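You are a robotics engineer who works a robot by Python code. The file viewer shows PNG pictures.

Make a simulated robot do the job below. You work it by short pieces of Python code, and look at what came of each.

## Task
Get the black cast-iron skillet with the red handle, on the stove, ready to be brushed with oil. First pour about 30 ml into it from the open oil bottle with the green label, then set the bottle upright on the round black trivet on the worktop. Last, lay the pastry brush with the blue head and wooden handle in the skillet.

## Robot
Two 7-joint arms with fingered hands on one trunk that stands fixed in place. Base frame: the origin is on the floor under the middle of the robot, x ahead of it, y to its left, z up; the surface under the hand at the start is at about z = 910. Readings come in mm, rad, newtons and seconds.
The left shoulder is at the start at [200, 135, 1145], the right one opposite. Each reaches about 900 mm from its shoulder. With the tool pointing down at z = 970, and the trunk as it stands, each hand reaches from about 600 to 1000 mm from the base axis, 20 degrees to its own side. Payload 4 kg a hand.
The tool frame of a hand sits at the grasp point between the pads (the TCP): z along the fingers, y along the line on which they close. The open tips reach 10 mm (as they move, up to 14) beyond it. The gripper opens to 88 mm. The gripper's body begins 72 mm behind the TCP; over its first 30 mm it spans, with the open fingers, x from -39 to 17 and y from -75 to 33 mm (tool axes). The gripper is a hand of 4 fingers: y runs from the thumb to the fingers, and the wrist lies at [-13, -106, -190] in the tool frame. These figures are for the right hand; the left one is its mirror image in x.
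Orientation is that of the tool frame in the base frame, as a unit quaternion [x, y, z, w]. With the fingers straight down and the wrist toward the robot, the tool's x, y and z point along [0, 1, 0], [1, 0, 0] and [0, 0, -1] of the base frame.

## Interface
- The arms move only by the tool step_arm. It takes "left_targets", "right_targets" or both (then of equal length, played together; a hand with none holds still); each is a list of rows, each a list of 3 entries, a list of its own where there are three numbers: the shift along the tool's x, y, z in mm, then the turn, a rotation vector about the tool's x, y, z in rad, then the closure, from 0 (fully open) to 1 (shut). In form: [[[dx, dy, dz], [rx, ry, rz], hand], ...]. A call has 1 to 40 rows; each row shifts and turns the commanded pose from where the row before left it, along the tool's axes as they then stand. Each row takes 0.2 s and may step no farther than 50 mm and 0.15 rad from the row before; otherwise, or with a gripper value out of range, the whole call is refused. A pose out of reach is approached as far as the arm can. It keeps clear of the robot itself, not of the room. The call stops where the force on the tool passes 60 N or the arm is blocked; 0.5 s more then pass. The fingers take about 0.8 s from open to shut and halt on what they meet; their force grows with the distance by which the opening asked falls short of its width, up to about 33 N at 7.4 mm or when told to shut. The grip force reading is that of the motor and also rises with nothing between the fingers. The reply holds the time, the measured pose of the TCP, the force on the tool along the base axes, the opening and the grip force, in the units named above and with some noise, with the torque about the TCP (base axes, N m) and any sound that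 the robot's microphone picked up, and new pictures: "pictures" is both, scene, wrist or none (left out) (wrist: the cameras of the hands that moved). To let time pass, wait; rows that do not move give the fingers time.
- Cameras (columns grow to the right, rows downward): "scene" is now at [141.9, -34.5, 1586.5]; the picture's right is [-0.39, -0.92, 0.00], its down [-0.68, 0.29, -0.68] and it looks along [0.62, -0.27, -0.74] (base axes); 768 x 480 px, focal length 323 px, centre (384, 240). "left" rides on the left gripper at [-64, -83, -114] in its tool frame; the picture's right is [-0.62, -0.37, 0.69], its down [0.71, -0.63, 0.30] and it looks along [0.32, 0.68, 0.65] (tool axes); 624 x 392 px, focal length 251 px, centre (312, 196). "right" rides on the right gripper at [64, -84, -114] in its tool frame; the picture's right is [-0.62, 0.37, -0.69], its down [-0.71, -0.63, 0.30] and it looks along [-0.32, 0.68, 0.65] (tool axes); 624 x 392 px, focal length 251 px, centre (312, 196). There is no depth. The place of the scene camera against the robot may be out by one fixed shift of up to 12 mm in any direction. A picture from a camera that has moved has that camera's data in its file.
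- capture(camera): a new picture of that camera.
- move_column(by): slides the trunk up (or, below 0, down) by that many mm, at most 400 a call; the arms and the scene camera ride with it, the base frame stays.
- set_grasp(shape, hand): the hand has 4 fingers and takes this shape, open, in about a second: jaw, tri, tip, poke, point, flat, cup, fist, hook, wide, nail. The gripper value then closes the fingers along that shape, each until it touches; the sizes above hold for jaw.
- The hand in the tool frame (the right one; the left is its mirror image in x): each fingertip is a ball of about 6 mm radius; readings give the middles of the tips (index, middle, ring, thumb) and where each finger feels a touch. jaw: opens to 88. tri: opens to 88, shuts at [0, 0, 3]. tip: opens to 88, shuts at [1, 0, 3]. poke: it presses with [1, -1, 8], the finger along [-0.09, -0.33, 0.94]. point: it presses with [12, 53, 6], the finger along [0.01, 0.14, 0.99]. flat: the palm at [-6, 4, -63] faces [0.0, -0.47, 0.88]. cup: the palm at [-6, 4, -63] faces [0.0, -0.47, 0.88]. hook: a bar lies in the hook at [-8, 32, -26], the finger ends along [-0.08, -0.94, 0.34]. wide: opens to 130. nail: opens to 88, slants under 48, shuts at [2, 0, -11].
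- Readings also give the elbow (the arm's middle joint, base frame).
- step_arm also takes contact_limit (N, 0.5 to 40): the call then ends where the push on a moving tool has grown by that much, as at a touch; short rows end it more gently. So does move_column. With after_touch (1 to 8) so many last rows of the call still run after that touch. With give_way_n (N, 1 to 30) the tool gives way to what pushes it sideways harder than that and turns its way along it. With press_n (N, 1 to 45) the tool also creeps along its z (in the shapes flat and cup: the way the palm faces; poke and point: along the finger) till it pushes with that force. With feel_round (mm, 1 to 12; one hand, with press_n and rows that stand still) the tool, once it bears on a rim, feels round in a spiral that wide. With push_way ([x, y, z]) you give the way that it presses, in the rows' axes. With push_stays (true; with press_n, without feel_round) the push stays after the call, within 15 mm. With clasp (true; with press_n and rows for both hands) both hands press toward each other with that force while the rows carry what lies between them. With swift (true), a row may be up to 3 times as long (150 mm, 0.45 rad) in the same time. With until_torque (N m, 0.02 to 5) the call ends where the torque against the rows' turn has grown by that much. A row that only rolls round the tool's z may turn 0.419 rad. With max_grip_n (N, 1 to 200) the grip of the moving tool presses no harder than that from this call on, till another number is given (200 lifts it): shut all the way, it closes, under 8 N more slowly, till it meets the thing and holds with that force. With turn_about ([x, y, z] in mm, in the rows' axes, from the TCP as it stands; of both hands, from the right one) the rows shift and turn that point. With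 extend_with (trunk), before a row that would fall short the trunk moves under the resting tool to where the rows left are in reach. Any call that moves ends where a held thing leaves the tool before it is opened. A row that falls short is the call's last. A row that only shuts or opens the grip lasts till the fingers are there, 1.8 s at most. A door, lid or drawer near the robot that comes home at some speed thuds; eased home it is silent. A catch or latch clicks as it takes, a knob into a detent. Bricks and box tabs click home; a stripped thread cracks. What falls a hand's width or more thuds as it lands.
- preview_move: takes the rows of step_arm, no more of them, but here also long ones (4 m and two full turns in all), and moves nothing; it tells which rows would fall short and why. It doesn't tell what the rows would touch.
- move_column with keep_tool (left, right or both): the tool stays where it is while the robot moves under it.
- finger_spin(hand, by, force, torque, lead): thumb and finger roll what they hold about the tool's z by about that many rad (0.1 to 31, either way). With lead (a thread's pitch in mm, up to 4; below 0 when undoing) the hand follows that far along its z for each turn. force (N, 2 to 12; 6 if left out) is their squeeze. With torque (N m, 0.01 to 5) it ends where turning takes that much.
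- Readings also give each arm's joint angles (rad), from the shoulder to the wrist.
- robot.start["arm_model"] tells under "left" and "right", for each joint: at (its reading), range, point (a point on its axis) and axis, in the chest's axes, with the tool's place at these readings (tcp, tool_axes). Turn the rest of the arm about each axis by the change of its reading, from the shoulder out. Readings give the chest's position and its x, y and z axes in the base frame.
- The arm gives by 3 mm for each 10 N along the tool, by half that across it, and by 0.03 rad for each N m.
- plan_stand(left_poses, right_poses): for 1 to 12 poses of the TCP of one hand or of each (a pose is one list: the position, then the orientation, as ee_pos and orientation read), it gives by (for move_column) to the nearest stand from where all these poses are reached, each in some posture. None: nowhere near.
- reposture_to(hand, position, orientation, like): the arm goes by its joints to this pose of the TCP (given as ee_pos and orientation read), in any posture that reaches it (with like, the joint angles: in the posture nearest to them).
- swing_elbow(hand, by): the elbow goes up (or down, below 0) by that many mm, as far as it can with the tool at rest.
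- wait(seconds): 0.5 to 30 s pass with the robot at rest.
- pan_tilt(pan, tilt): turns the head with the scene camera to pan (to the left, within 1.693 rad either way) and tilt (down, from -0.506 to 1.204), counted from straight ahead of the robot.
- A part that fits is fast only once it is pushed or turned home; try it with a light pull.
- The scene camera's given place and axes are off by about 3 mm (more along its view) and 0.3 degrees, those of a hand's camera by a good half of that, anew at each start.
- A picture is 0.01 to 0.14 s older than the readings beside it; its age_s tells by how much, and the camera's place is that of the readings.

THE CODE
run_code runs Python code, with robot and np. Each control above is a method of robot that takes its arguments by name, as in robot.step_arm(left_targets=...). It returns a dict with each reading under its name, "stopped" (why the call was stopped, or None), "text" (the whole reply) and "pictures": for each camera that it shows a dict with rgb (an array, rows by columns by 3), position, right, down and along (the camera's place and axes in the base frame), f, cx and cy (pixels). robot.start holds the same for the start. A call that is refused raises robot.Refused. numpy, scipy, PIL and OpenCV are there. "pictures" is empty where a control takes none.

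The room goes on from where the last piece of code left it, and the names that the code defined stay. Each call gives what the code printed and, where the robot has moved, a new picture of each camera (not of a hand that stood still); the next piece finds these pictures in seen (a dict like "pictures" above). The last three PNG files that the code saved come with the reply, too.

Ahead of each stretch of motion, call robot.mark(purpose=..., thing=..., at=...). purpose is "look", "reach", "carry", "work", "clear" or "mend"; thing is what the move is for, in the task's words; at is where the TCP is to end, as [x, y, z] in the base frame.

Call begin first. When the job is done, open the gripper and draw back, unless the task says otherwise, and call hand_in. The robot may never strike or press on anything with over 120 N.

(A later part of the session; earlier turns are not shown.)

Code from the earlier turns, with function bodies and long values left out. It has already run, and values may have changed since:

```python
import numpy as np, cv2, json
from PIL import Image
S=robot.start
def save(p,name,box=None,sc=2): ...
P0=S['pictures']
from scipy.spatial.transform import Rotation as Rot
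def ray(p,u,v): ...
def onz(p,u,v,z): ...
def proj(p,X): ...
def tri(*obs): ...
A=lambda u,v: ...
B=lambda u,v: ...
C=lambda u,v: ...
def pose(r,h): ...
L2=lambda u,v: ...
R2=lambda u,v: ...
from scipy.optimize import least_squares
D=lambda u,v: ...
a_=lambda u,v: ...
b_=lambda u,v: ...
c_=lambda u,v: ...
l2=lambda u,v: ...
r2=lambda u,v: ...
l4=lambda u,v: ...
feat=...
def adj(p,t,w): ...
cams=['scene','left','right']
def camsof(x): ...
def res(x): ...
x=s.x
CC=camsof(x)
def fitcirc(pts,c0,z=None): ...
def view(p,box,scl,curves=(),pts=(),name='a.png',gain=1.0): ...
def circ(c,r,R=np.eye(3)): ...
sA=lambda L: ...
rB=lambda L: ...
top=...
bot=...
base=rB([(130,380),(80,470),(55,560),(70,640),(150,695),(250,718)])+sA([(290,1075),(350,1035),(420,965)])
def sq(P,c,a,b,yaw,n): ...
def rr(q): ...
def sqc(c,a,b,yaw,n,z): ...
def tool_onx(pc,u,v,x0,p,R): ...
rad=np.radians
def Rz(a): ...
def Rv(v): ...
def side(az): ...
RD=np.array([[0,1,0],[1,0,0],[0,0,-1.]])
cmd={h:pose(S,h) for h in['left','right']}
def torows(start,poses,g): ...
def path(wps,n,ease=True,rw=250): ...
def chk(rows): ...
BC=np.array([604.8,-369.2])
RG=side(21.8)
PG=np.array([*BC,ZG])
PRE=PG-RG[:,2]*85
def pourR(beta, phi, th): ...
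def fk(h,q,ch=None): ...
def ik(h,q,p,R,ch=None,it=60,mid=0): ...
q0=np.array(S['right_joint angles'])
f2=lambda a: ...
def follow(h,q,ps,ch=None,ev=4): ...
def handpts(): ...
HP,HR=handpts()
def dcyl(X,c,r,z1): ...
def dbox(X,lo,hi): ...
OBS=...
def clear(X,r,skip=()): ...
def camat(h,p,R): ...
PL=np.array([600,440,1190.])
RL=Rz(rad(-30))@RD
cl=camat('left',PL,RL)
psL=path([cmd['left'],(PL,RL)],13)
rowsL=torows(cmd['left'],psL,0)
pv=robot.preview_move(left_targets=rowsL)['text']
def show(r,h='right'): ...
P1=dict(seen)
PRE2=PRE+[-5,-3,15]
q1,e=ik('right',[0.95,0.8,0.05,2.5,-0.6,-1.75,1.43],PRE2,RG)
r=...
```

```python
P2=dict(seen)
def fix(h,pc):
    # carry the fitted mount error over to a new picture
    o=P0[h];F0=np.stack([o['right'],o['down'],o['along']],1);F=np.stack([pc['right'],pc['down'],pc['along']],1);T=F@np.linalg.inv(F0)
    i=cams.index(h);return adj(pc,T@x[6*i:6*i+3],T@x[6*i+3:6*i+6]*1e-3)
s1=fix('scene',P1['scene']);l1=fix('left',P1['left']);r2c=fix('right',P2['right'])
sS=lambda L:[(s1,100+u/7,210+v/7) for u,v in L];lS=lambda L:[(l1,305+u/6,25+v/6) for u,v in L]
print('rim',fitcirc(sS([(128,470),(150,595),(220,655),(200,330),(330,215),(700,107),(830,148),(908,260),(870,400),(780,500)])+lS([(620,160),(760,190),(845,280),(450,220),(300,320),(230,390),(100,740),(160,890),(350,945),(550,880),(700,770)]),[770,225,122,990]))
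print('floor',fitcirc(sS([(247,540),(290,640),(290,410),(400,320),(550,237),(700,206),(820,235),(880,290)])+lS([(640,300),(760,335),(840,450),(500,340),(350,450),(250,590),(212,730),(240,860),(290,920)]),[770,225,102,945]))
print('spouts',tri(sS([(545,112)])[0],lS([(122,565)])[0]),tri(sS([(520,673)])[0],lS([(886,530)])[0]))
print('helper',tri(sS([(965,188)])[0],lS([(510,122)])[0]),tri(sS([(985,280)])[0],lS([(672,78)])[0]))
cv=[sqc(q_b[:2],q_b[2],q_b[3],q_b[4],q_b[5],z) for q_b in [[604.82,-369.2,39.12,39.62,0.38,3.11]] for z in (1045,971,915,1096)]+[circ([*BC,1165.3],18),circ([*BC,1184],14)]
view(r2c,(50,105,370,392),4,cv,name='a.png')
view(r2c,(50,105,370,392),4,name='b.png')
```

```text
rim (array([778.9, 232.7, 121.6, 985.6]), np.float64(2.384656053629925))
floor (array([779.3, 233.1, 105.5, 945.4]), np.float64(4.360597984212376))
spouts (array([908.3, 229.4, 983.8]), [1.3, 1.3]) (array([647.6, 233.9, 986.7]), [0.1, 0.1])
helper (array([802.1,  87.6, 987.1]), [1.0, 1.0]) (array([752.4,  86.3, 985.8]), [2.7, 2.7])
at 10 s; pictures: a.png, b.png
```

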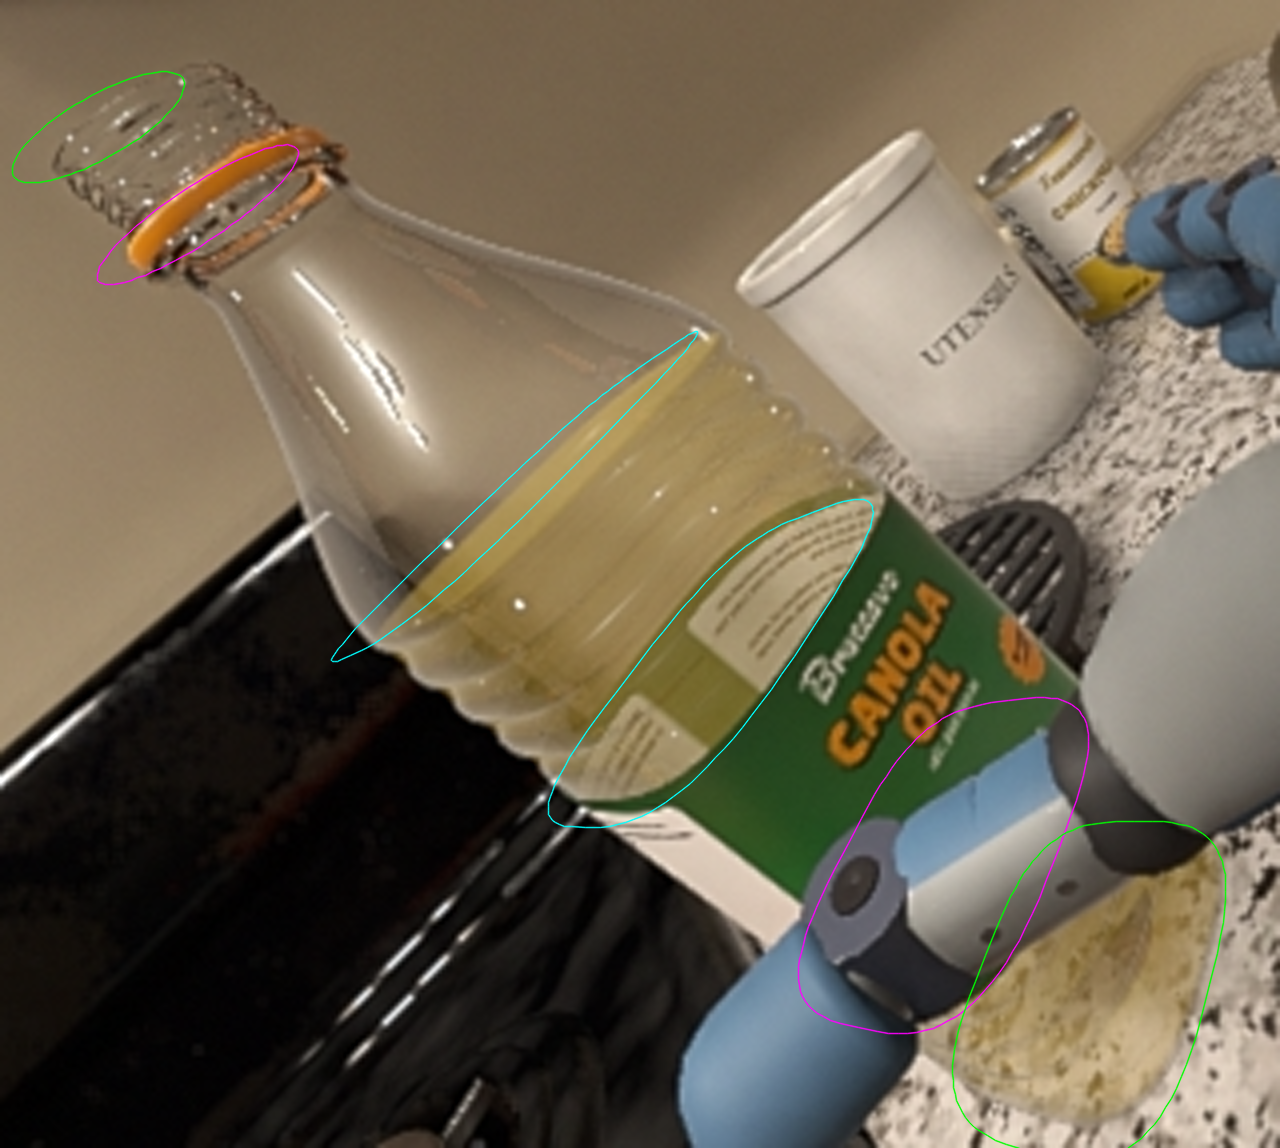

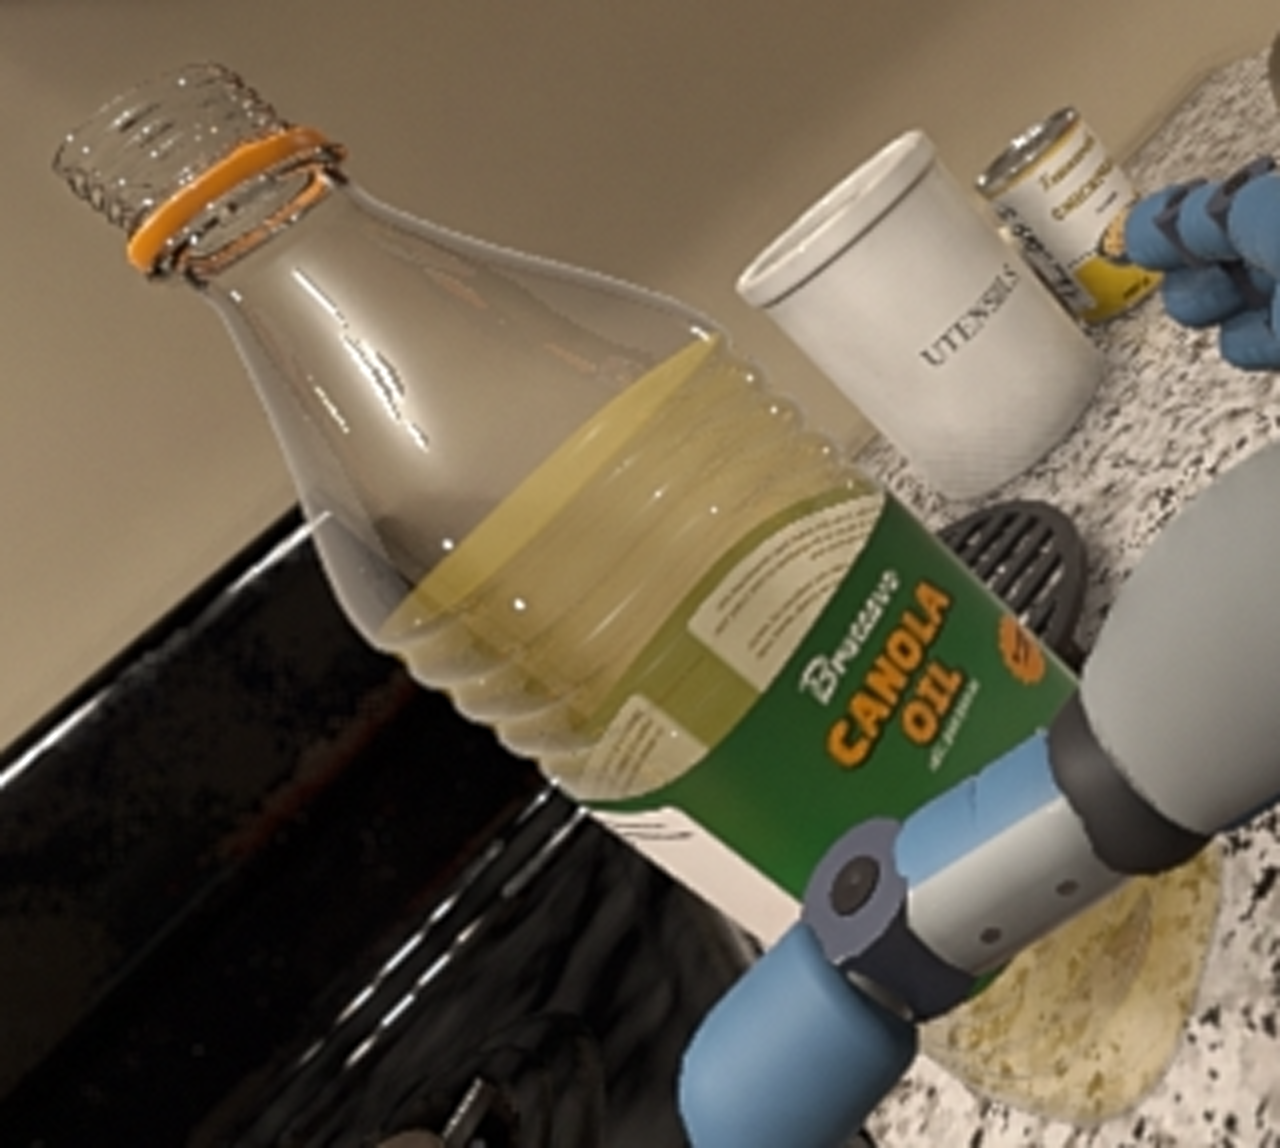

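```python
nB=lambda L:[('n',50+u/4,105+v/4) for u,v in L]
top2=top+nB([(590,803),(650,797),(700,765),(760,693),(830,595),(878,520),(845,488),(770,512),(700,575)])
base2=base+nB([(1100,1120),(1180,1060),(1215,930),(1000,1085)])
ring2=feat['ring']+nB([(236,200)]);mouth2=[('scene',405+396/10,160+125/10),('right',195+1030/9,190+250/9)]+nB([(140,118)])
def rr(q):
    c=q[:2];a,b,yaw,n,zt,zb,z0,zr,zm=q[2:11];e=q[11:]
    K={'scene':adj(CC['scene'],e[0:3],e[3:6]*1e-3),'right':adj(CC['right'],e[6:9],e[9:12]*1e-3),'n':adj(r2c,e[12:15],e[15:18]*1e-3)}
    r=[sq(onz(K[k],u,v,zt),c,a,b,yaw,n) for k,u,v in top2]+[sq(onz(K[k],u,v,zb),c,a,b,yaw,n) for k,u,v in bot]
    r+=[0.4*sq(onz(K[k],u,v,z0),c,a-1.5,b-1.5,yaw,n) for k,u,v in base2]
    for k,u,v in ring2: r+=list(proj(K[k],[*c,zr])-[u,v])
    for k,u,v in mouth2: r+=list(proj(K[k],[*c,zm])-[u,v])
    r+=list(e/np.array([3,3,3,3,3,3,2,2,2,3,3,3,1,1,1,2,2,2]))
    return r
s=least_squares(rr,np.r_[605,-369,39,39,0.38,3.1,1045,971,918,1165,1184,np.zeros(18)]);qb=s.x
print(f2(qb),np.std(s.fun))
Kn=adj(r2c,qb[23:26],qb[26:29]*1e-3)
# profile from the silhouette: closest approach of each edge ray to the axis
def prof(pc,u,v,c):
    o,d=ray(pc,u,v);t=((c-o[:2])@d[:2])/(d[:2]@d[:2]);X=o+t*d;return round(X[2],1),round(np.linalg.norm(X[:2]-c),1)
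print([prof(Kn,*k[1:],qb[:2]) for k in nB([(225,70),(340,182),(400,213),(500,252),(600,283),(680,305),(730,338),(760,378),(885,492),(1080,685)])])
print([prof(Kn,*k[1:],qb[:2]) for k in nB([(55,168),(200,290),(240,350),(285,460),(320,555),(350,615),(385,650),(430,685),(580,803),(770,950)])])
cv=[sqc(qb[:2],qb[2],qb[3],qb[4],qb[5],z) for z in qb[6:9]]+[circ([*qb[:2],1095],37),circ([*qb[:2],qb[9]],18),circ([*qb[:2],qb[10]],14)]
view(Kn,(50,105,370,392),4,cv,name='a.png')
```

```text
[605.16, -373.03, 39.25, 39.68, 0.36, 3.36, 1045.68, 971.68, 918.31, 1163.52, 1181.7, -0.37, -1.66, -0.18, -2.64, -0.7, -1.01, -0.77, -1.91, 0.99, -2.17, -1.44, -1.38, 0.23, 0.66, -0.23, 0.09, 2.62, 0.74] 0.7886052873394942
[(np.float64(1180.3), np.float64(14.9)), (np.float64(1156.0), np.float64(14.1)), (np.float64(1146.0), np.float64(17.1)), (np.float64(1130.1), np.float64(24.3)), (np.float64(1114.1), np.float64(33.1)), (np.float64(1100.9), np.float64(40.9)), (np.float64(1089.4), np.float64(43.4)), (np.float64(1079.1), np.float64(41.9)), (np.float64(1041.8), np.float64(43.6)), (np.float64(970.8), np.float64(44.1))]
[(np.float64(1181.6), np.float64(13.9)), (np.float64(1155.1), np.float64(14.1)), (np.float64(1144.0), np.float64(17.4)), (np.float64(1125.7), np.float64(26.2)), (np.float64(1110.2), np.float64(34.3)), (np.float64(1099.5), np.float64(38.8)), (np.float64(1091.1), np.float64(39.8)), (np.float64(1081.2), np.float64(40.0)), (np.float64(1045.4), np.float64(40.8)), (np.float64(993.4), np.float64(41.7))]
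at 10 s; pictures: a.png
```

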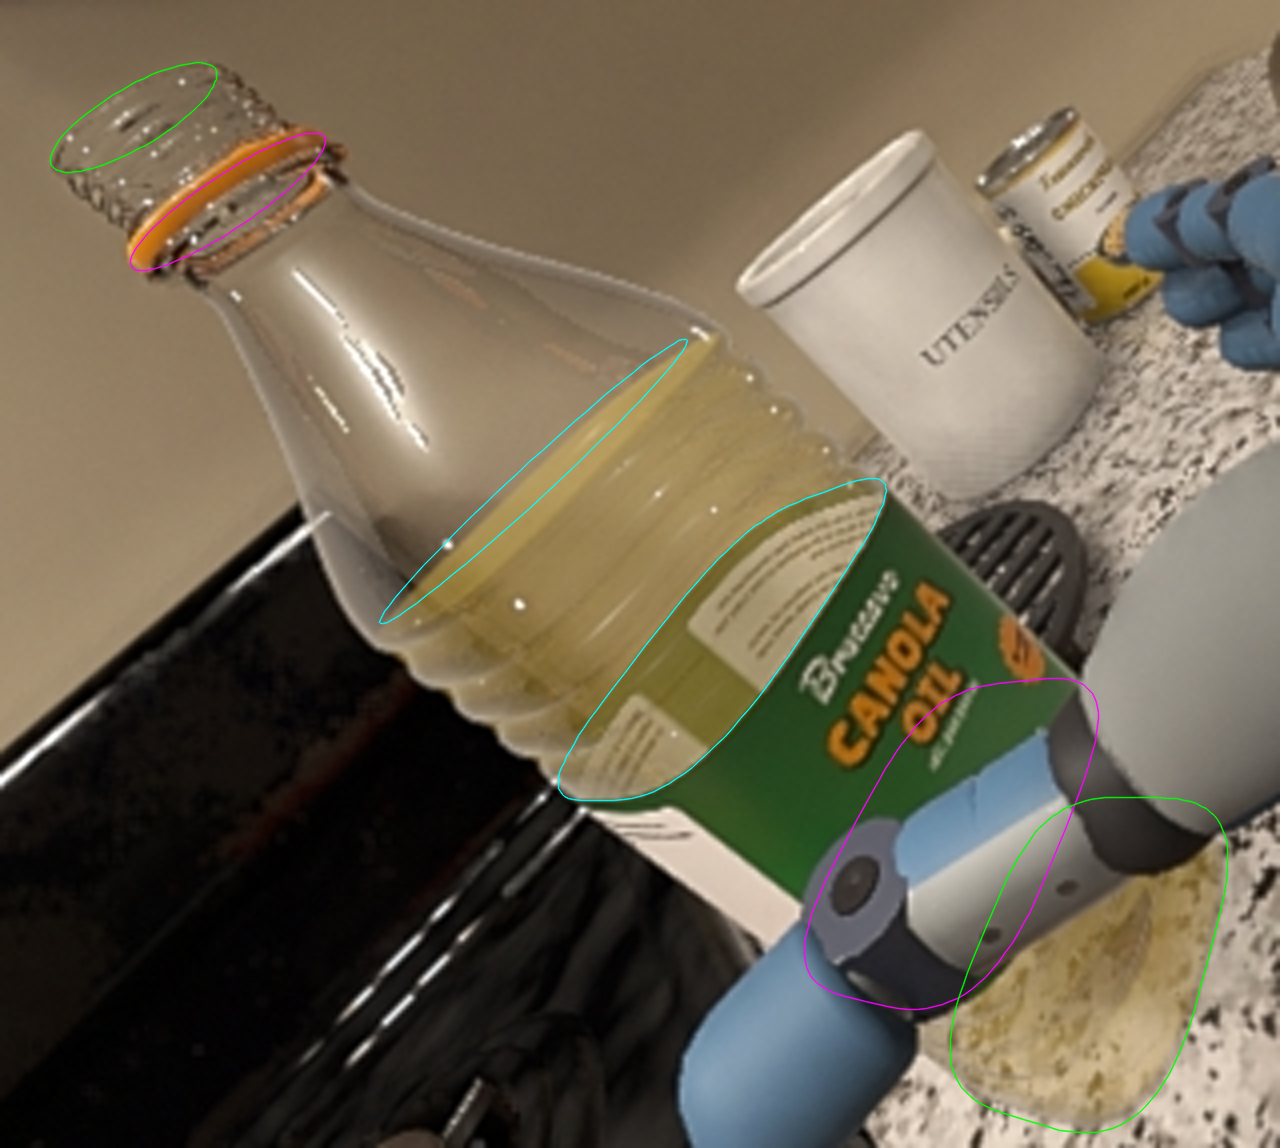

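```python
BC=np.array([605.2,-372.8]);RG=side(21.0);PG=np.array([*BC,1032.])+RG[:,2]*2
ps=path([cmd['right'],(PG-RG[:,2]*45+[0,0,3],RG),(PG,RG)],7)
rows=torows(cmd['right'],ps,[0,0.03,0.06,0.09,0.12,0.12,0.12]);print(chk(rows))
robot.mark(purpose='reach',thing='oil bottle',at=PG.tolist())
r=robot.step_arm(right_targets=rows,pictures='wrist');cmd['right']=ps[-1];show(r)
Pin=r['pictures']['right']
```

```text
(np.float64(18.602719993417157), np.float64(0.005510156172969921))
stopped None t 11.7
  right_ee_pos [606.0, -373.3, 1031.8]
  right_orientation [0.697, 0.127, 0.693, -0.13]
  right_ft_force [-0.5, 1.2, 0.1]
  right_wrist_torque [0.02, -0.03, -0.02]
  right_grip_width 113.7
  right_grasp_force 0.1
  right_shape wide
  right_fingertips [[4.4, 60.6, -5.1], [-8.6, 62.8, -3.3], [-23.4, 62.5, -8.3], [-0.2, -60.9, -4.7]]
  right_joint angles [0.93, 0.895, 0.108, 2.438, -0.583, -1.679, 1.398]
  right_elbow [381.8, -377.5, 1341.2]
  right joints allow a turn about the tool's z of [1.222, -4.887]
  chest position [201.2, -0.4, 1142.7]
at 12 s; pictures: scene, right
```

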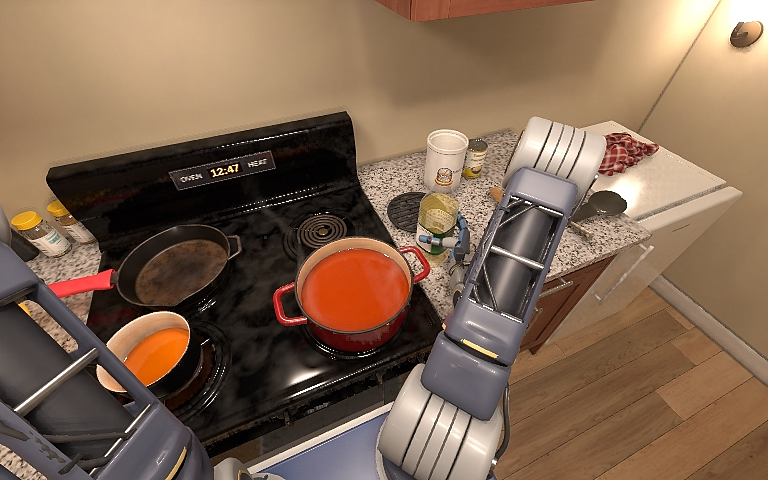

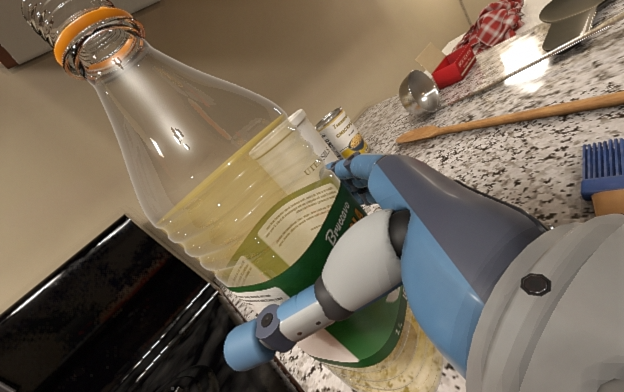

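```python
Z=[0,0,0]
r=robot.step_arm(right_targets=[[Z,Z,0.25],[Z,Z,0.4],[Z,Z,1.0],[Z,Z,1.0]],pictures='wrist');show(r);print(r['text'])
Pcl=r['pictures']['right']
```

```text
stopped None t 14.2
  right_ee_pos [605.6, -373.4, 1032.0]
  right_orientation [0.697, 0.127, 0.694, -0.127]
  right_ft_force [-1.4, -1.4, 0.2]
  right_mean force [-0.15, -0.49, 0.29]
  right_wrist_torque [-0.08, -0.05, -0.08]
  right_grip_width 76.7
  right_grasp_force 33.3
  right_shape wide
  right_fingertips [[4.6, 45.8, 2.4], [-8.9, 42.9, 4.1], [-22.8, 43.0, -0.4], [-0.9, -40.5, 3.5]]
  right_touch [[5.5, 36.8, -18.9], [-9.2, 38.8, 3.3], [-22.3, 38.8, 1.0], [2.2, -35.1, -19.3]]
  right_joint angles [0.932, 0.895, 0.108, 2.438, -0.583, -1.681, 1.396]
  right_elbow [381.8, -377.5, 1341.2]
  right joints allow a turn about the tool's z of [1.222, -4.887]
  chest position [201.1, -0.4, 1142.7]
clock: 14.2
left_ee_pos: [599.7, 441.0, 1190.4]
left_orientation: [0.864, 0.503, -0.001, -0.001]
left_ft_force: [0.5, 0.6, 0.4]
left_mean force: [-0.05, -0.17, 0.04]
left_wrist_torque: [0.01, 0.01, -0.05]
left_grip_width: 87.5
left_grasp_force: 0.1
left_shape: jaw
left_fingertips: [[-5.0, 49.4, 1.5], [9.8, 50.2, 2.0], [23.1, 50.3, -0.1], [-0.3, -49.9, 0.5]]
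left_joint angles: [0.234, 0.539, -0.935, 1.552, 1.084, 1.443, -1.89]
left_elbow: [390.2, 213.6, 1440.4]
right_ee_pos: [605.6, -373.4, 1032.0]
right_orientation: [0.697, 0.127, 0.694, -0.127]
right_ft_force: [-1.4, -1.4, 0.2]
right_mean force: [-0.15, -0.49, 0.29]
right_wrist_torque: [-0.08, -0.05, -0.08]
right_grip_width: 76.7
right_grasp_force: 33.3
right_shape: wide
right_fingertips: [[4.6, 45.8, 2.4], [-8.9, 42.9, 4.1], [-22.8, 43.0, -0.4], [-0.9, -40.5, 3.5]]
right_touch: [[5.5, 36.8, -18.9], [-9.2, 38.8, 3.3], [-22.3, 38.8, 1.0], [2.2, -35.1, -19.3]]
right_joint angles: [0.932, 0.895, 0.108, 2.438, -0.583, -1.681, 1.396]
right_elbow: [381.8, -377.5, 1341.2]
right joints allow a turn about the tool's z of: [1.222, -4.887]
trunk travel left (down, up): [-600.0, 170.0]
chest position: [201.1, -0.4, 1142.7]
chest axes: [[1.0, 0.0, -0.0013], [0.0, 1.0, 0.0001], [0.0013, -0.0001, 1.0]]
head pan, tilt: [-0.403, 0.827]
at 14 s; pictures: scene, right
```

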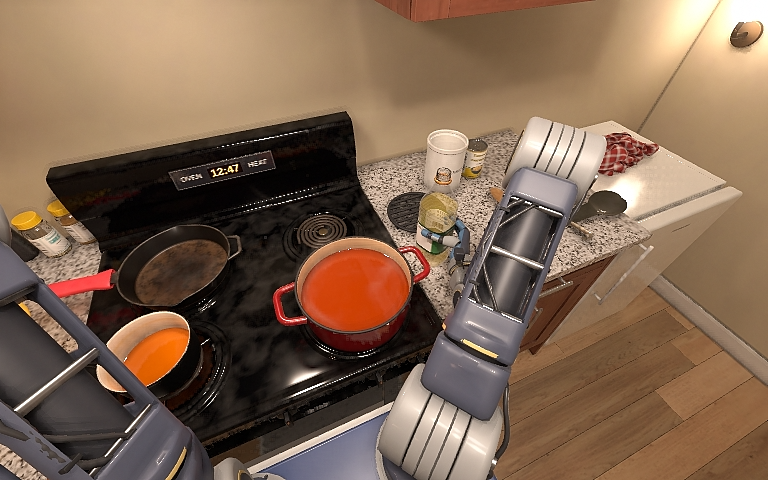

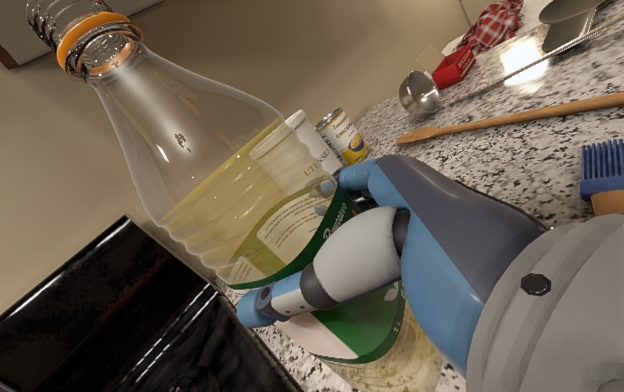

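```python
robot.mark(purpose='carry',thing='oil bottle to the skillet',at=[790,65,1060])
ps=path([cmd['right'],(PG+[4,0,50],RG)],6)
r=robot.step_arm(right_targets=torows(cmd['right'],ps,1.0),pictures='wrist');cmd['right']=ps[-1];show(r)
Pup=r['pictures']['right']
im=np.hstack([np.array(Pcl['rgb'])[:,:450],np.array(Pup['rgb'])[:,:450]]);Image.fromarray(im).resize((1800,784),Image.LANCZOS).save('a.png')
# voxel model of the bottle
g=np.arange(-40,40.1,1.0);zz=np.arange(2.5,272,1.0)
VX,VY,VZ=np.meshgrid(g,g,zz,indexing='ij')
aa=np.interp(VZ,[0,8,135,140,180,190,202,218,235,245,272],[32,38.6,38.6,37.8,38,37,32.3,24.3,16.3,13,12.7]);nn=np.interp(VZ,[0,180,230,272],[3.3,3.3,2,2])
ins=(np.abs(VX)/aa)**nn+(np.abs(VY)/aa)**nn<=1
V=np.stack([VX[ins],VY[ins],VZ[ins]],1);V0=(V[:,2]<182).sum()/1000;print('total',len(V)/1000,'oil',V0)
def cap(th,phi,head=0):
    up=np.array([-np.sin(rad(th))*np.cos(rad(phi)),-np.sin(rad(th))*np.sin(rad(phi)),np.cos(rad(th))])
    lip=272*np.cos(rad(th))-12.7*np.sin(rad(th));return ((V@up)<lip+head).sum()/1000
for th in range(64,82,1):print(th,round(V0-cap(th,55),1),end=' | ')
```

```text
stopped None t 15.7
  right_ee_pos [611.1, -372.8, 1082.9]
  right_orientation [0.695, 0.129, 0.696, -0.128]
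  right_ft_force [-0.3, 0.7, -8.7]
  right_wrist_torque [0.01, 0.04, 0.0]
  right_grip_width 74.5
  right_grasp_force 33.0
  right_shape wide
  right_fingertips [[4.4, 41.9, 3.8], [-10.6, 42.6, 3.8], [-24.1, 41.9, 0.9], [-2.8, -41.7, 2.2]]
  right_touch [[5.9, 36.4, -18.3], [-9.7, 37.9, 2.8], [-24.3, 39.2, 1.3], [0.3, -36.1, -18.9]]
  right_joint angles [0.937, 0.721, 0.134, 2.484, -0.553, -1.574, 1.464]
  right_elbow [358.5, -348.0, 1388.0]
  right joints allow a turn about the tool's z of [1.047, -4.887]
  chest position [201.4, -0.5, 1142.6]
total 1128.674 oil 950.844
64 -141.4 | 65 -135.8 | 66 -129.6 | 67 -122.7 | 68 -114.9 | 69 -106.2 | 70 -96.3 | 71 -85.1 | 72 -72.4 | 73 -57.9 | 74 -41.3 | 75 -22.3 | 76 -0.2 | 77 25.6 | 78 56.0 | 79 91.3 | 80 130.9 | 81 173.9 |
at 16 s; pictures: scene, right, a.png
```

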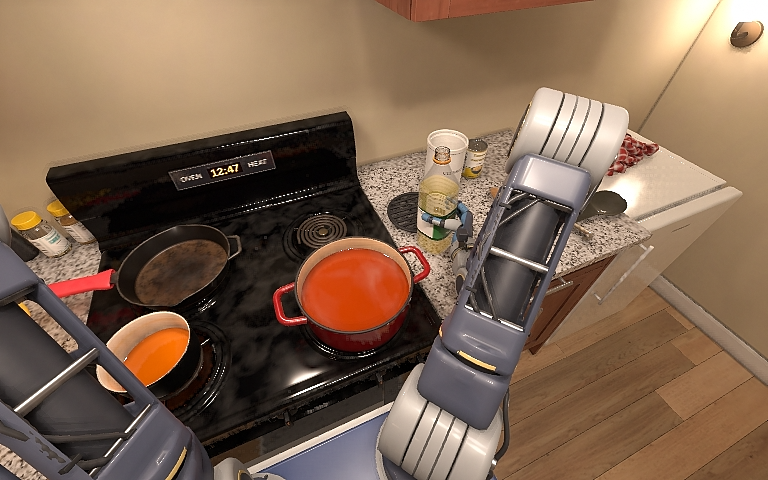

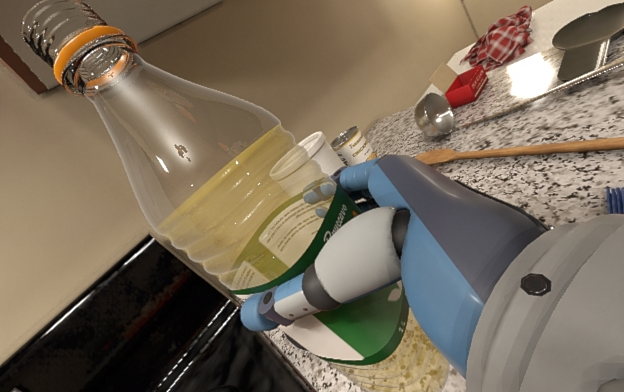

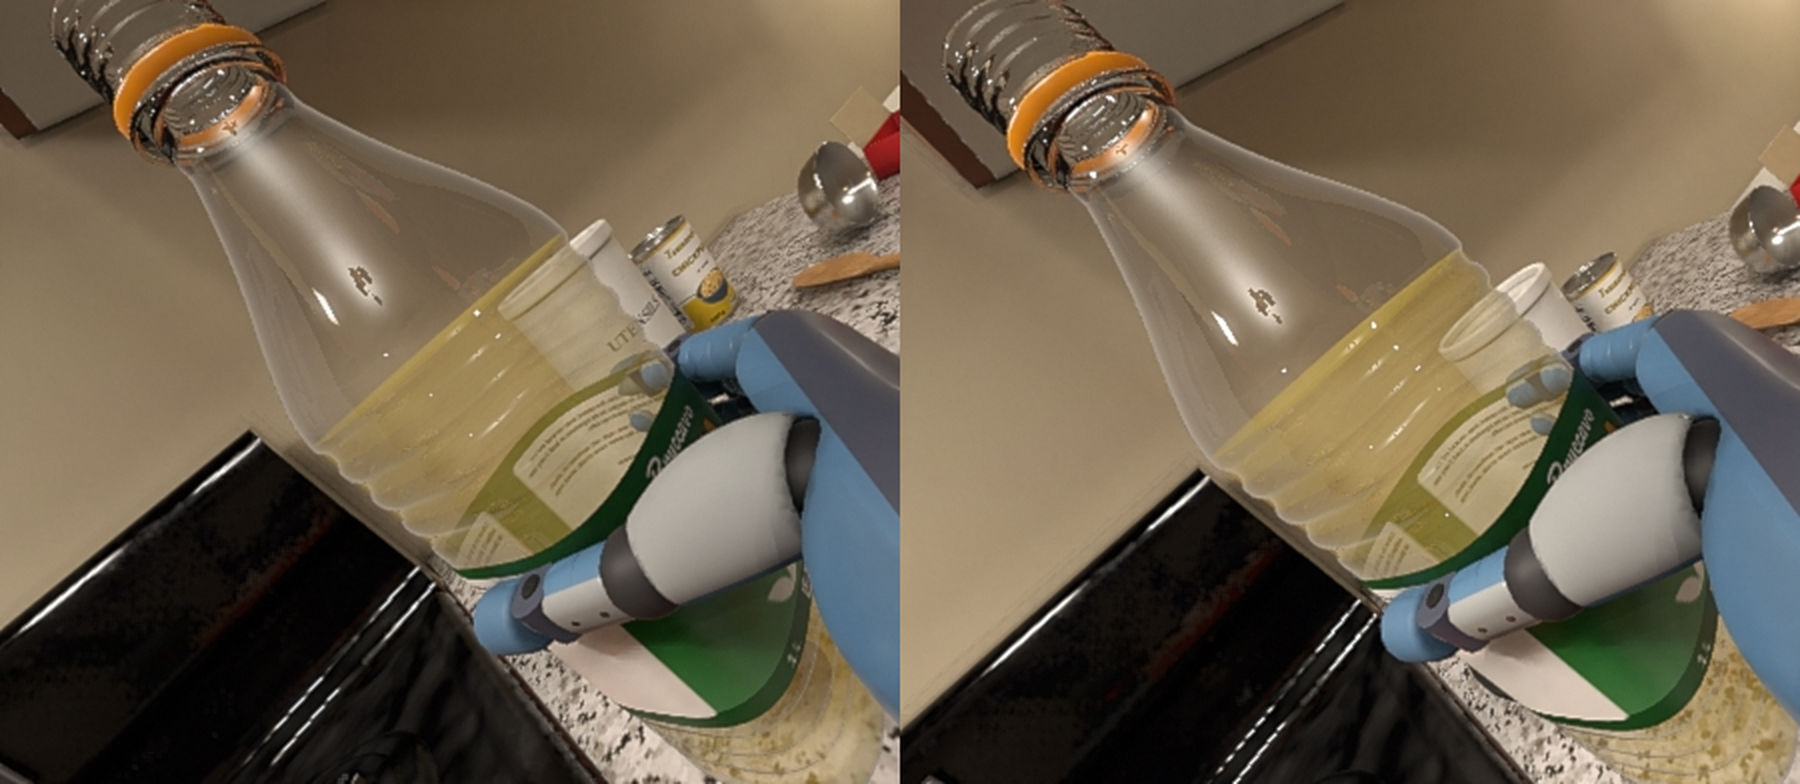

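```python
OBS['skil']=lambda X:dcyl(X,[779,233],124,987)
OBS['skilh']=lambda X:dbox(X,[745,82,975],[810,115,990])
BETA,PHI=95,62;MOUTH=np.array([147.,0,1]);LIPXY=np.array([780,215.])
def pourpose(th,zl=None):
    R=pourR(BETA,PHI,th);d=np.array([np.cos(rad(BETA)),np.sin(rad(BETA)),0])
    if zl is None: zl=975+272*np.cos(rad(th))+31*np.sin(rad(th))
    low=d*np.cos(rad(th))-np.array([0,0,np.sin(rad(th))])
    return np.array([*LIPXY,zl])-13*low-R@MOUTH,R
BP=np.array([[xx,0,0] for xx in(-105,-70,-35,0,35,60)]+[[100,0,0],[135,0,0]]+[[-118,a*31,b*31] for a in(-1,1) for b in(-1,1)],float);BR=np.array([20,44,44,44,44,44,26,18,7,7,7,7.])
def audit(ps,q,bottle=True,ev=3,skip=('bottle',)):
    for i,(p,R) in enumerate(ps):
        q,e=ik('right',q,p,R);pts=fk('right',q)[2]
        arm=np.array([pts[4]+(pts[5]-pts[4])*u for u in(0,.3,.6)]+[pts[3]])
        if i%ev==0 or i==len(ps)-1:
            print(i,p,f2(q),round(e,3),'hand',clear(p+HP@R.T,HR,skip),'arm',clear(arm,70,skip),'bot',clear(p+BP@R.T,BR,skip) if bottle else '')
    return q
wps=[cmd['right'],(np.array([660,-362,1150.]),side(25)),(np.array([760,-240,1180.]),side(42)),(np.array([785,-70,1165.]),pourR(BETA,PHI-3,18)),pourpose(45),pourpose(62)]
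psC=path(wps,30);rowsC=torows(cmd['right'],psC,1.0);print(chk(rowsC))
psT=[pourpose(t) for t in (66,70,74,78,82)]
audit(psC+psT,np.array(r['right_joint angles']),ev=2)
print(robot.preview_move(right_targets=torows(cmd['right'],psC+psT,1.0))['text'])
```

```text
(np.float64(30.878660322485608), np.float64(0.10070820475333682))
0 [ 614.8 -372.  1088.5] [0.93, 0.71, 0.14, 2.47, -0.55, -1.55, 1.48] 0.0 hand {'pot': 64, 'poth': 27} arm {} bot {'poth': 56, 'top': 51, 'stove': 35}
2 [ 637.6 -368.5 1126.6] [0.91, 0.59, 0.17, 2.43, -0.53, -1.41, 1.55] 0.0 hand {'poth': 41} arm {} bot {'poth': 68, 'stove': 65}
4 [ 670.2 -357.3 1155. ] [0.87, 0.53, 0.2, 2.36, -0.52, -1.29, 1.62] 0.0 hand {'poth': 50} arm {} bot {'cab': 58}
6 [ 708.5 -324.5 1168.9] [0.81, 0.52, 0.25, 2.28, -0.51, -1.2, 1.65] 0.0 hand {'poth': 53} arm {} bot {'cab': 38}
8 [ 743.3 -277.4 1177.6] [0.73, 0.53, 0.3, 2.22, -0.51, -1.14, 1.65] 0.0 hand {'pot': 64, 'poth': 55} arm {} bot {'cab': 30}
10 [ 762.1 -231.8 1179.9] [0.68, 0.54, 0.33, 2.17, -0.56, -1.1, 1.65] 0.0 hand {'pot': 61, 'poth': 57} arm {} bot {'cab': 56}
12 [ 771.8 -187.4 1178.1] [0.63, 0.55, 0.35, 2.14, -0.64, -1.06, 1.63] 0.0 hand {'pot': 61, 'poth': 61} arm {} bot {}
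14 [ 778.9 -141.  1174. ] [0.57, 0.56, 0.36, 2.11, -0.7, -1.0, 1.58] 0.0 hand {'pot': 64, 'poth': 68} arm {} bot {}
16 [ 783.6  -94.4 1168.4] [0.49, 0.56, 0.37, 2.08, -0.72, -0.94, 1.52] 0.0 hand {} arm {} bot {}
18 [ 785.8  -46.9 1160.6] [0.4, 0.55, 0.38, 2.06, -0.68, -0.87, 1.42] 0.0 hand {} arm {} bot {}
20 [ 787.1   10.8 1144.4] [0.25, 0.57, 0.37, 2.05, -0.52, -0.81, 1.24] 0.0 hand {} arm {} bot {}
22 [ 788.    65.  1123.2] [0.08, 0.59, 0.32, 2.02, -0.32, -0.77, 1.04] 0.0 hand {'pot': 63} arm {} bot {'skil': 67, 'stove': 52, 'skilh': 40}
24 [ 789.    98.2 1102.2] [-0.08, 0.61, 0.25, 1.99, -0.14, -0.72, 0.84] 0.0 hand {'pot': 61} arm {} bot {'skil': 40, 'top': 66, 'stove': 36, 'skilh': 22}
26 [ 790.2   97.7 1085.7] [-0.2, 0.61, 0.15, 1.97, -0.03, -0.67, 0.64] 0.0 hand {'pot': 65} arm {} bot {'skil': 42, 'top': 60, 'stove': 30, 'skilh': 21}
28 [ 791.2   82.7 1075. ] [-0.26, 0.6, 0.06, 1.98, 0.02, -0.63, 0.51] 0.0 hand {'pot': 65, 'skil': 64, 'skilh': 58} arm {} bot {'skil': 47, 'top': 61, 'stove': 31, 'skilh': 30}
30 [ 791.7   75.6 1066.8] [-0.31, 0.61, 0.01, 1.97, 0.06, -0.61, 0.42] 0.0 hand {'pot': 64, 'skil': 60, 'skilh': 49} arm {} bot {'skil': 42, 'top': 61, 'stove': 31, 'skilh': 29}
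32 [ 792.2   70.4 1052.6] [-0.4, 0.63, -0.08, 1.97, 0.15, -0.6, 0.27] 0.0 hand {'pot': 60, 'poth': 64, 'skil': 53, 'skilh': 36} arm {} bot {'skil': 31, 'top': 60, 'stove': 30, 'skilh': 19}
34 [ 792.4   68.  1036.8] [-0.5, 0.66, -0.18, 1.96, 0.26, -0.6, 0.13] 0.0 hand {'pot': 55, 'poth': 54, 'skil': 48, 'stove': 61, 'skilh': 25} arm {} bot {'skil': 11, 'top': 59, 'stove': 29, 'skilh': 4}
every row is in reach
right fingertips at the last pose, as now bent (base frame): [[831.0, 73.0, 1053.0], [833.0, 60.0, 1051.0], [832.0, 45.0, 1052.0], [757.0, 66.0, 1014.0]]
at 16 s; pictures: scene
```

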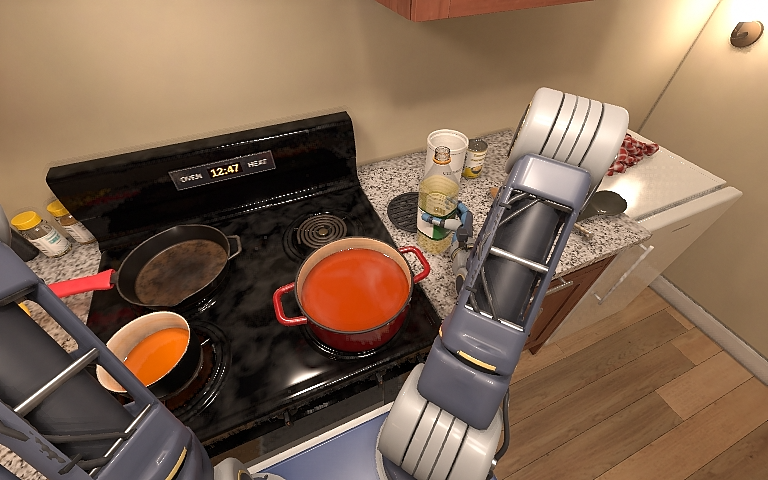

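```python
print(tri((fix('right',P2['right']),30,103),(CC['scene'],412,22),(CC['right'],473,23)),tri((fix('right',P2['right']),30,103),(fix('right',Pup),40,93.5),(CC['scene'],410,21)),tri((fix('right',P2['right']),30,103),(CC['right'],473,23)))
def pourpose(th,zl=None):
    R=pourR(BETA,PHI,th);d=np.array([np.cos(rad(BETA)),np.sin(rad(BETA)),0])
    if zl is None: zl=982+272*np.cos(rad(th))+31*np.sin(rad(th))
    low=d*np.cos(rad(th))-np.array([0,0,np.sin(rad(th))])
    return np.array([*LIPXY,zl])-13*low-R@MOUTH,R
wps=[cmd['right'],(np.array([655,-362,1145.]),side(25)),(np.array([755,-235,1168.]),side(42)),(np.array([785,-70,1158.]),pourR(BETA,PHI-3,15)),(np.array([790,55,1115.]),pourR(BETA,PHI,42)),pourpose(64)]
psC=path(wps,30);rowsC=torows(cmd['right'],psC,1.0);print(chk(rowsC))
audit(psC+[pourpose(t) for t in (70,74,78,80)],np.array(r['right_joint angles']),ev=2)
for p,R in psC[20:]:print(round(np.degrees(np.arccos(R[2,0]))),p+R@MOUTH,end=';')
pv=robot.preview_move(right_targets=rowsC)['text'];print(pv)
```

```text
(array([ 896.7, -367.1, 1385.3]), [40.1, 51.8, 53.5]) (array([ 901.8, -376.4, 1359.1]), [19.9, 30.2, 49.9]) (array([1074.2, -357.1, 1419.7]), [2.3, 2.3])
(np.float64(28.667346303080542), np.float64(0.09889117311060582))
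0 [ 614.5 -372.  1088.3] [0.93, 0.71, 0.14, 2.47, -0.55, -1.55, 1.48] 0.0 hand {'pot': 65, 'poth': 27} arm {} bot {'poth': 56, 'top': 51, 'stove': 35}
2 [ 635.9 -368.2 1125.5] [0.91, 0.59, 0.17, 2.44, -0.54, -1.42, 1.55] 0.0 hand {'poth': 41} arm {} bot {'poth': 66, 'stove': 64}
4 [ 666.6 -356.1 1149.6] [0.87, 0.54, 0.2, 2.37, -0.53, -1.31, 1.61] 0.0 hand {'poth': 47} arm {} bot {'cab': 64}
6 [ 702.4 -323.  1159.8] [0.81, 0.54, 0.25, 2.31, -0.51, -1.24, 1.62] 0.0 hand {'pot': 64, 'poth': 44} arm {} bot {'cab': 47}
8 [ 735.5 -276.7 1166.1] [0.73, 0.55, 0.29, 2.25, -0.5, -1.18, 1.62] 0.0 hand {'pot': 53, 'poth': 43} arm {} bot {'cab': 42}
10 [ 756.1 -231.4 1168. ] [0.68, 0.56, 0.33, 2.2, -0.54, -1.14, 1.62] 0.0 hand {'pot': 48, 'poth': 45} arm {} bot {'cab': 63}
12 [ 767.6 -187.8 1167. ] [0.63, 0.58, 0.35, 2.16, -0.61, -1.1, 1.61] 0.0 hand {'pot': 47, 'poth': 47} arm {} bot {}
14 [ 776.6 -142.2 1164.4] [0.57, 0.59, 0.37, 2.12, -0.67, -1.05, 1.58] 0.0 hand {'pot': 49, 'poth': 53} arm {} bot {}
16 [ 782.7  -97.3 1160.8] [0.5, 0.59, 0.38, 2.09, -0.71, -0.98, 1.54] 0.0 hand {'pot': 55, 'poth': 64} arm {} bot {}
18 [ 785.9  -54.6 1155.8] [0.42, 0.58, 0.38, 2.06, -0.69, -0.91, 1.45] 0.0 hand {'pot': 64} arm {} bot {}
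20 [ 787.7   -9.3 1144.9] [0.3, 0.57, 0.36, 2.05, -0.59, -0.83, 1.3] 0.0 hand {'pot': 69} arm {} bot {}
22 [ 789.    31.5 1129.6] [0.15, 0.57, 0.32, 2.04, -0.42, -0.76, 1.1] 0.0 hand {} arm {} bot {'stove': 58}
24 [ 790.1   57.  1113.1] [-0.0, 0.56, 0.24, 2.02, -0.26, -0.69, 0.88] 0.0 hand {} arm {} bot {'stove': 49, 'skilh': 58}
26 [ 791.    71.6 1094.6] [-0.16, 0.57, 0.13, 1.99, -0.09, -0.63, 0.65] 0.0 hand {} arm {} bot {'skil': 65, 'stove': 42, 'skilh': 48}
28 [ 791.5   77.  1079.6] [-0.28, 0.59, 0.03, 1.98, 0.02, -0.61, 0.48] 0.0 hand {'skilh': 62} arm {} bot {'skil': 54, 'top': 69, 'stove': 39, 'skilh': 37}
30 [ 792.    72.6 1066.9] [-0.36, 0.6, -0.05, 1.97, 0.1, -0.59, 0.35] 0.0 hand {'pot': 69, 'skil': 62, 'skilh': 49} arm {} bot {'skil': 44, 'top': 68, 'stove': 38, 'skilh': 33}
32 [ 792.3   68.8 1051.9] [-0.46, 0.63, -0.14, 1.96, 0.2, -0.58, 0.21] 0.0 hand {'pot': 64, 'poth': 66, 'skil': 55, 'skilh': 36} arm {} bot {'skil': 28, 'top': 67, 'stove': 37, 'skilh': 19}
33 [ 792.4   68.3 1047.9] [-0.49, 0.64, -0.17, 1.96, 0.23, -0.58, 0.17] 0.0 hand {'pot': 63, 'poth': 63, 'skil': 53, 'skilh': 33} arm {} bot {'skil': 23, 'top': 67, 'stove': 37, 'skilh': 15}
25 [ 782.3   52.5 1278.2];29 [ 782.2   83.5 1266.1];33 [ 782.1  112.4 1252.1];38 [ 782.   137.7 1236.5];43 [ 781.8  158.  1219.6];49 [ 781.5  175.8 1200.4];54 [ 781.1  191.3 1179.3];59 [ 780.8  202.  1160. ];63 [ 780.6  207.6 1146.3];64 [ 780.5  209.3 1140.8];every row is in reach
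right fingertips at the last pose, as now bent (base frame): [[831.0, 77.0, 1093.0], [832.0, 65.0, 1087.0], [832.0, 51.0, 1083.0], [756.0, 82.0, 1056.0]]
at 16 s; pictures: scene
```

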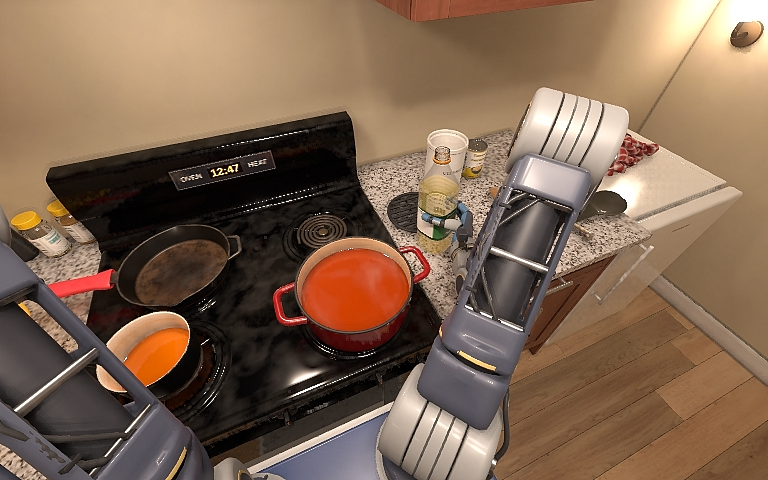

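```python
OBS['cab']=lambda X:dbox(X,[720,-1500,1410],[1100,-345,2200])
wps[-1]=pourpose(62)
psC=path(wps,30);rowsC=torows(cmd['right'],psC,1.0);print(chk(rowsC))
robot.mark(purpose='carry',thing='oil bottle to the skillet',at=psC[-1][0].tolist())
r=robot.step_arm(right_targets=rowsC,pictures='both');cmd['right']=psC[-1];show(r);print(cmd['right'][0])
def tilt(r): return np.degrees(np.arccos(pose(r,'right')[1][2,0]))
print(tilt(r))
c=robot.capture(camera='left');print(c.keys())
Image.fromarray(np.array(c['pictures']['left']['rgb'])).resize((1248,784),Image.LANCZOS).save('a.png')
```

```text
(np.float64(28.408522409515793), np.float64(0.09627008355555243))
stopped None t 22.2
  right_ee_pos [791.8, 79.7, 1079.3]
  right_orientation [0.68, 0.654, 0.331, -0.013]
  right_ft_force [0.2, 0.5, -8.6]
  right_wrist_torque [0.21, 0.06, -0.01]
  right_grip_width 75.5
  right_grasp_force 32.9
  right_shape wide
  right_fingertips [[4.4, 41.9, 3.8], [-9.7, 40.9, 4.1], [-23.9, 41.3, 0.9], [-0.5, -41.8, 3.1]]
  right_touch [[6.2, 36.6, -18.9], [-10.2, 37.5, 4.2], [-23.6, 36.6, 1.0], [1.8, -35.6, -18.8]]
  right_joint angles [-0.274, 0.579, 0.045, 1.981, 0.035, -0.611, 0.482]
  right_elbow [420.6, -73.1, 1425.8]
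  right joints allow a turn about the tool's z of [0.524, -5.934]
  chest position [202.2, -0.7, 1144.9]
[ 791.4   79.2 1080.3]
62.144974581790954
dict_keys(['stopped', 'text', 'taken', 'pictures'])
at 23 s; pictures: scene, right, a.png
```

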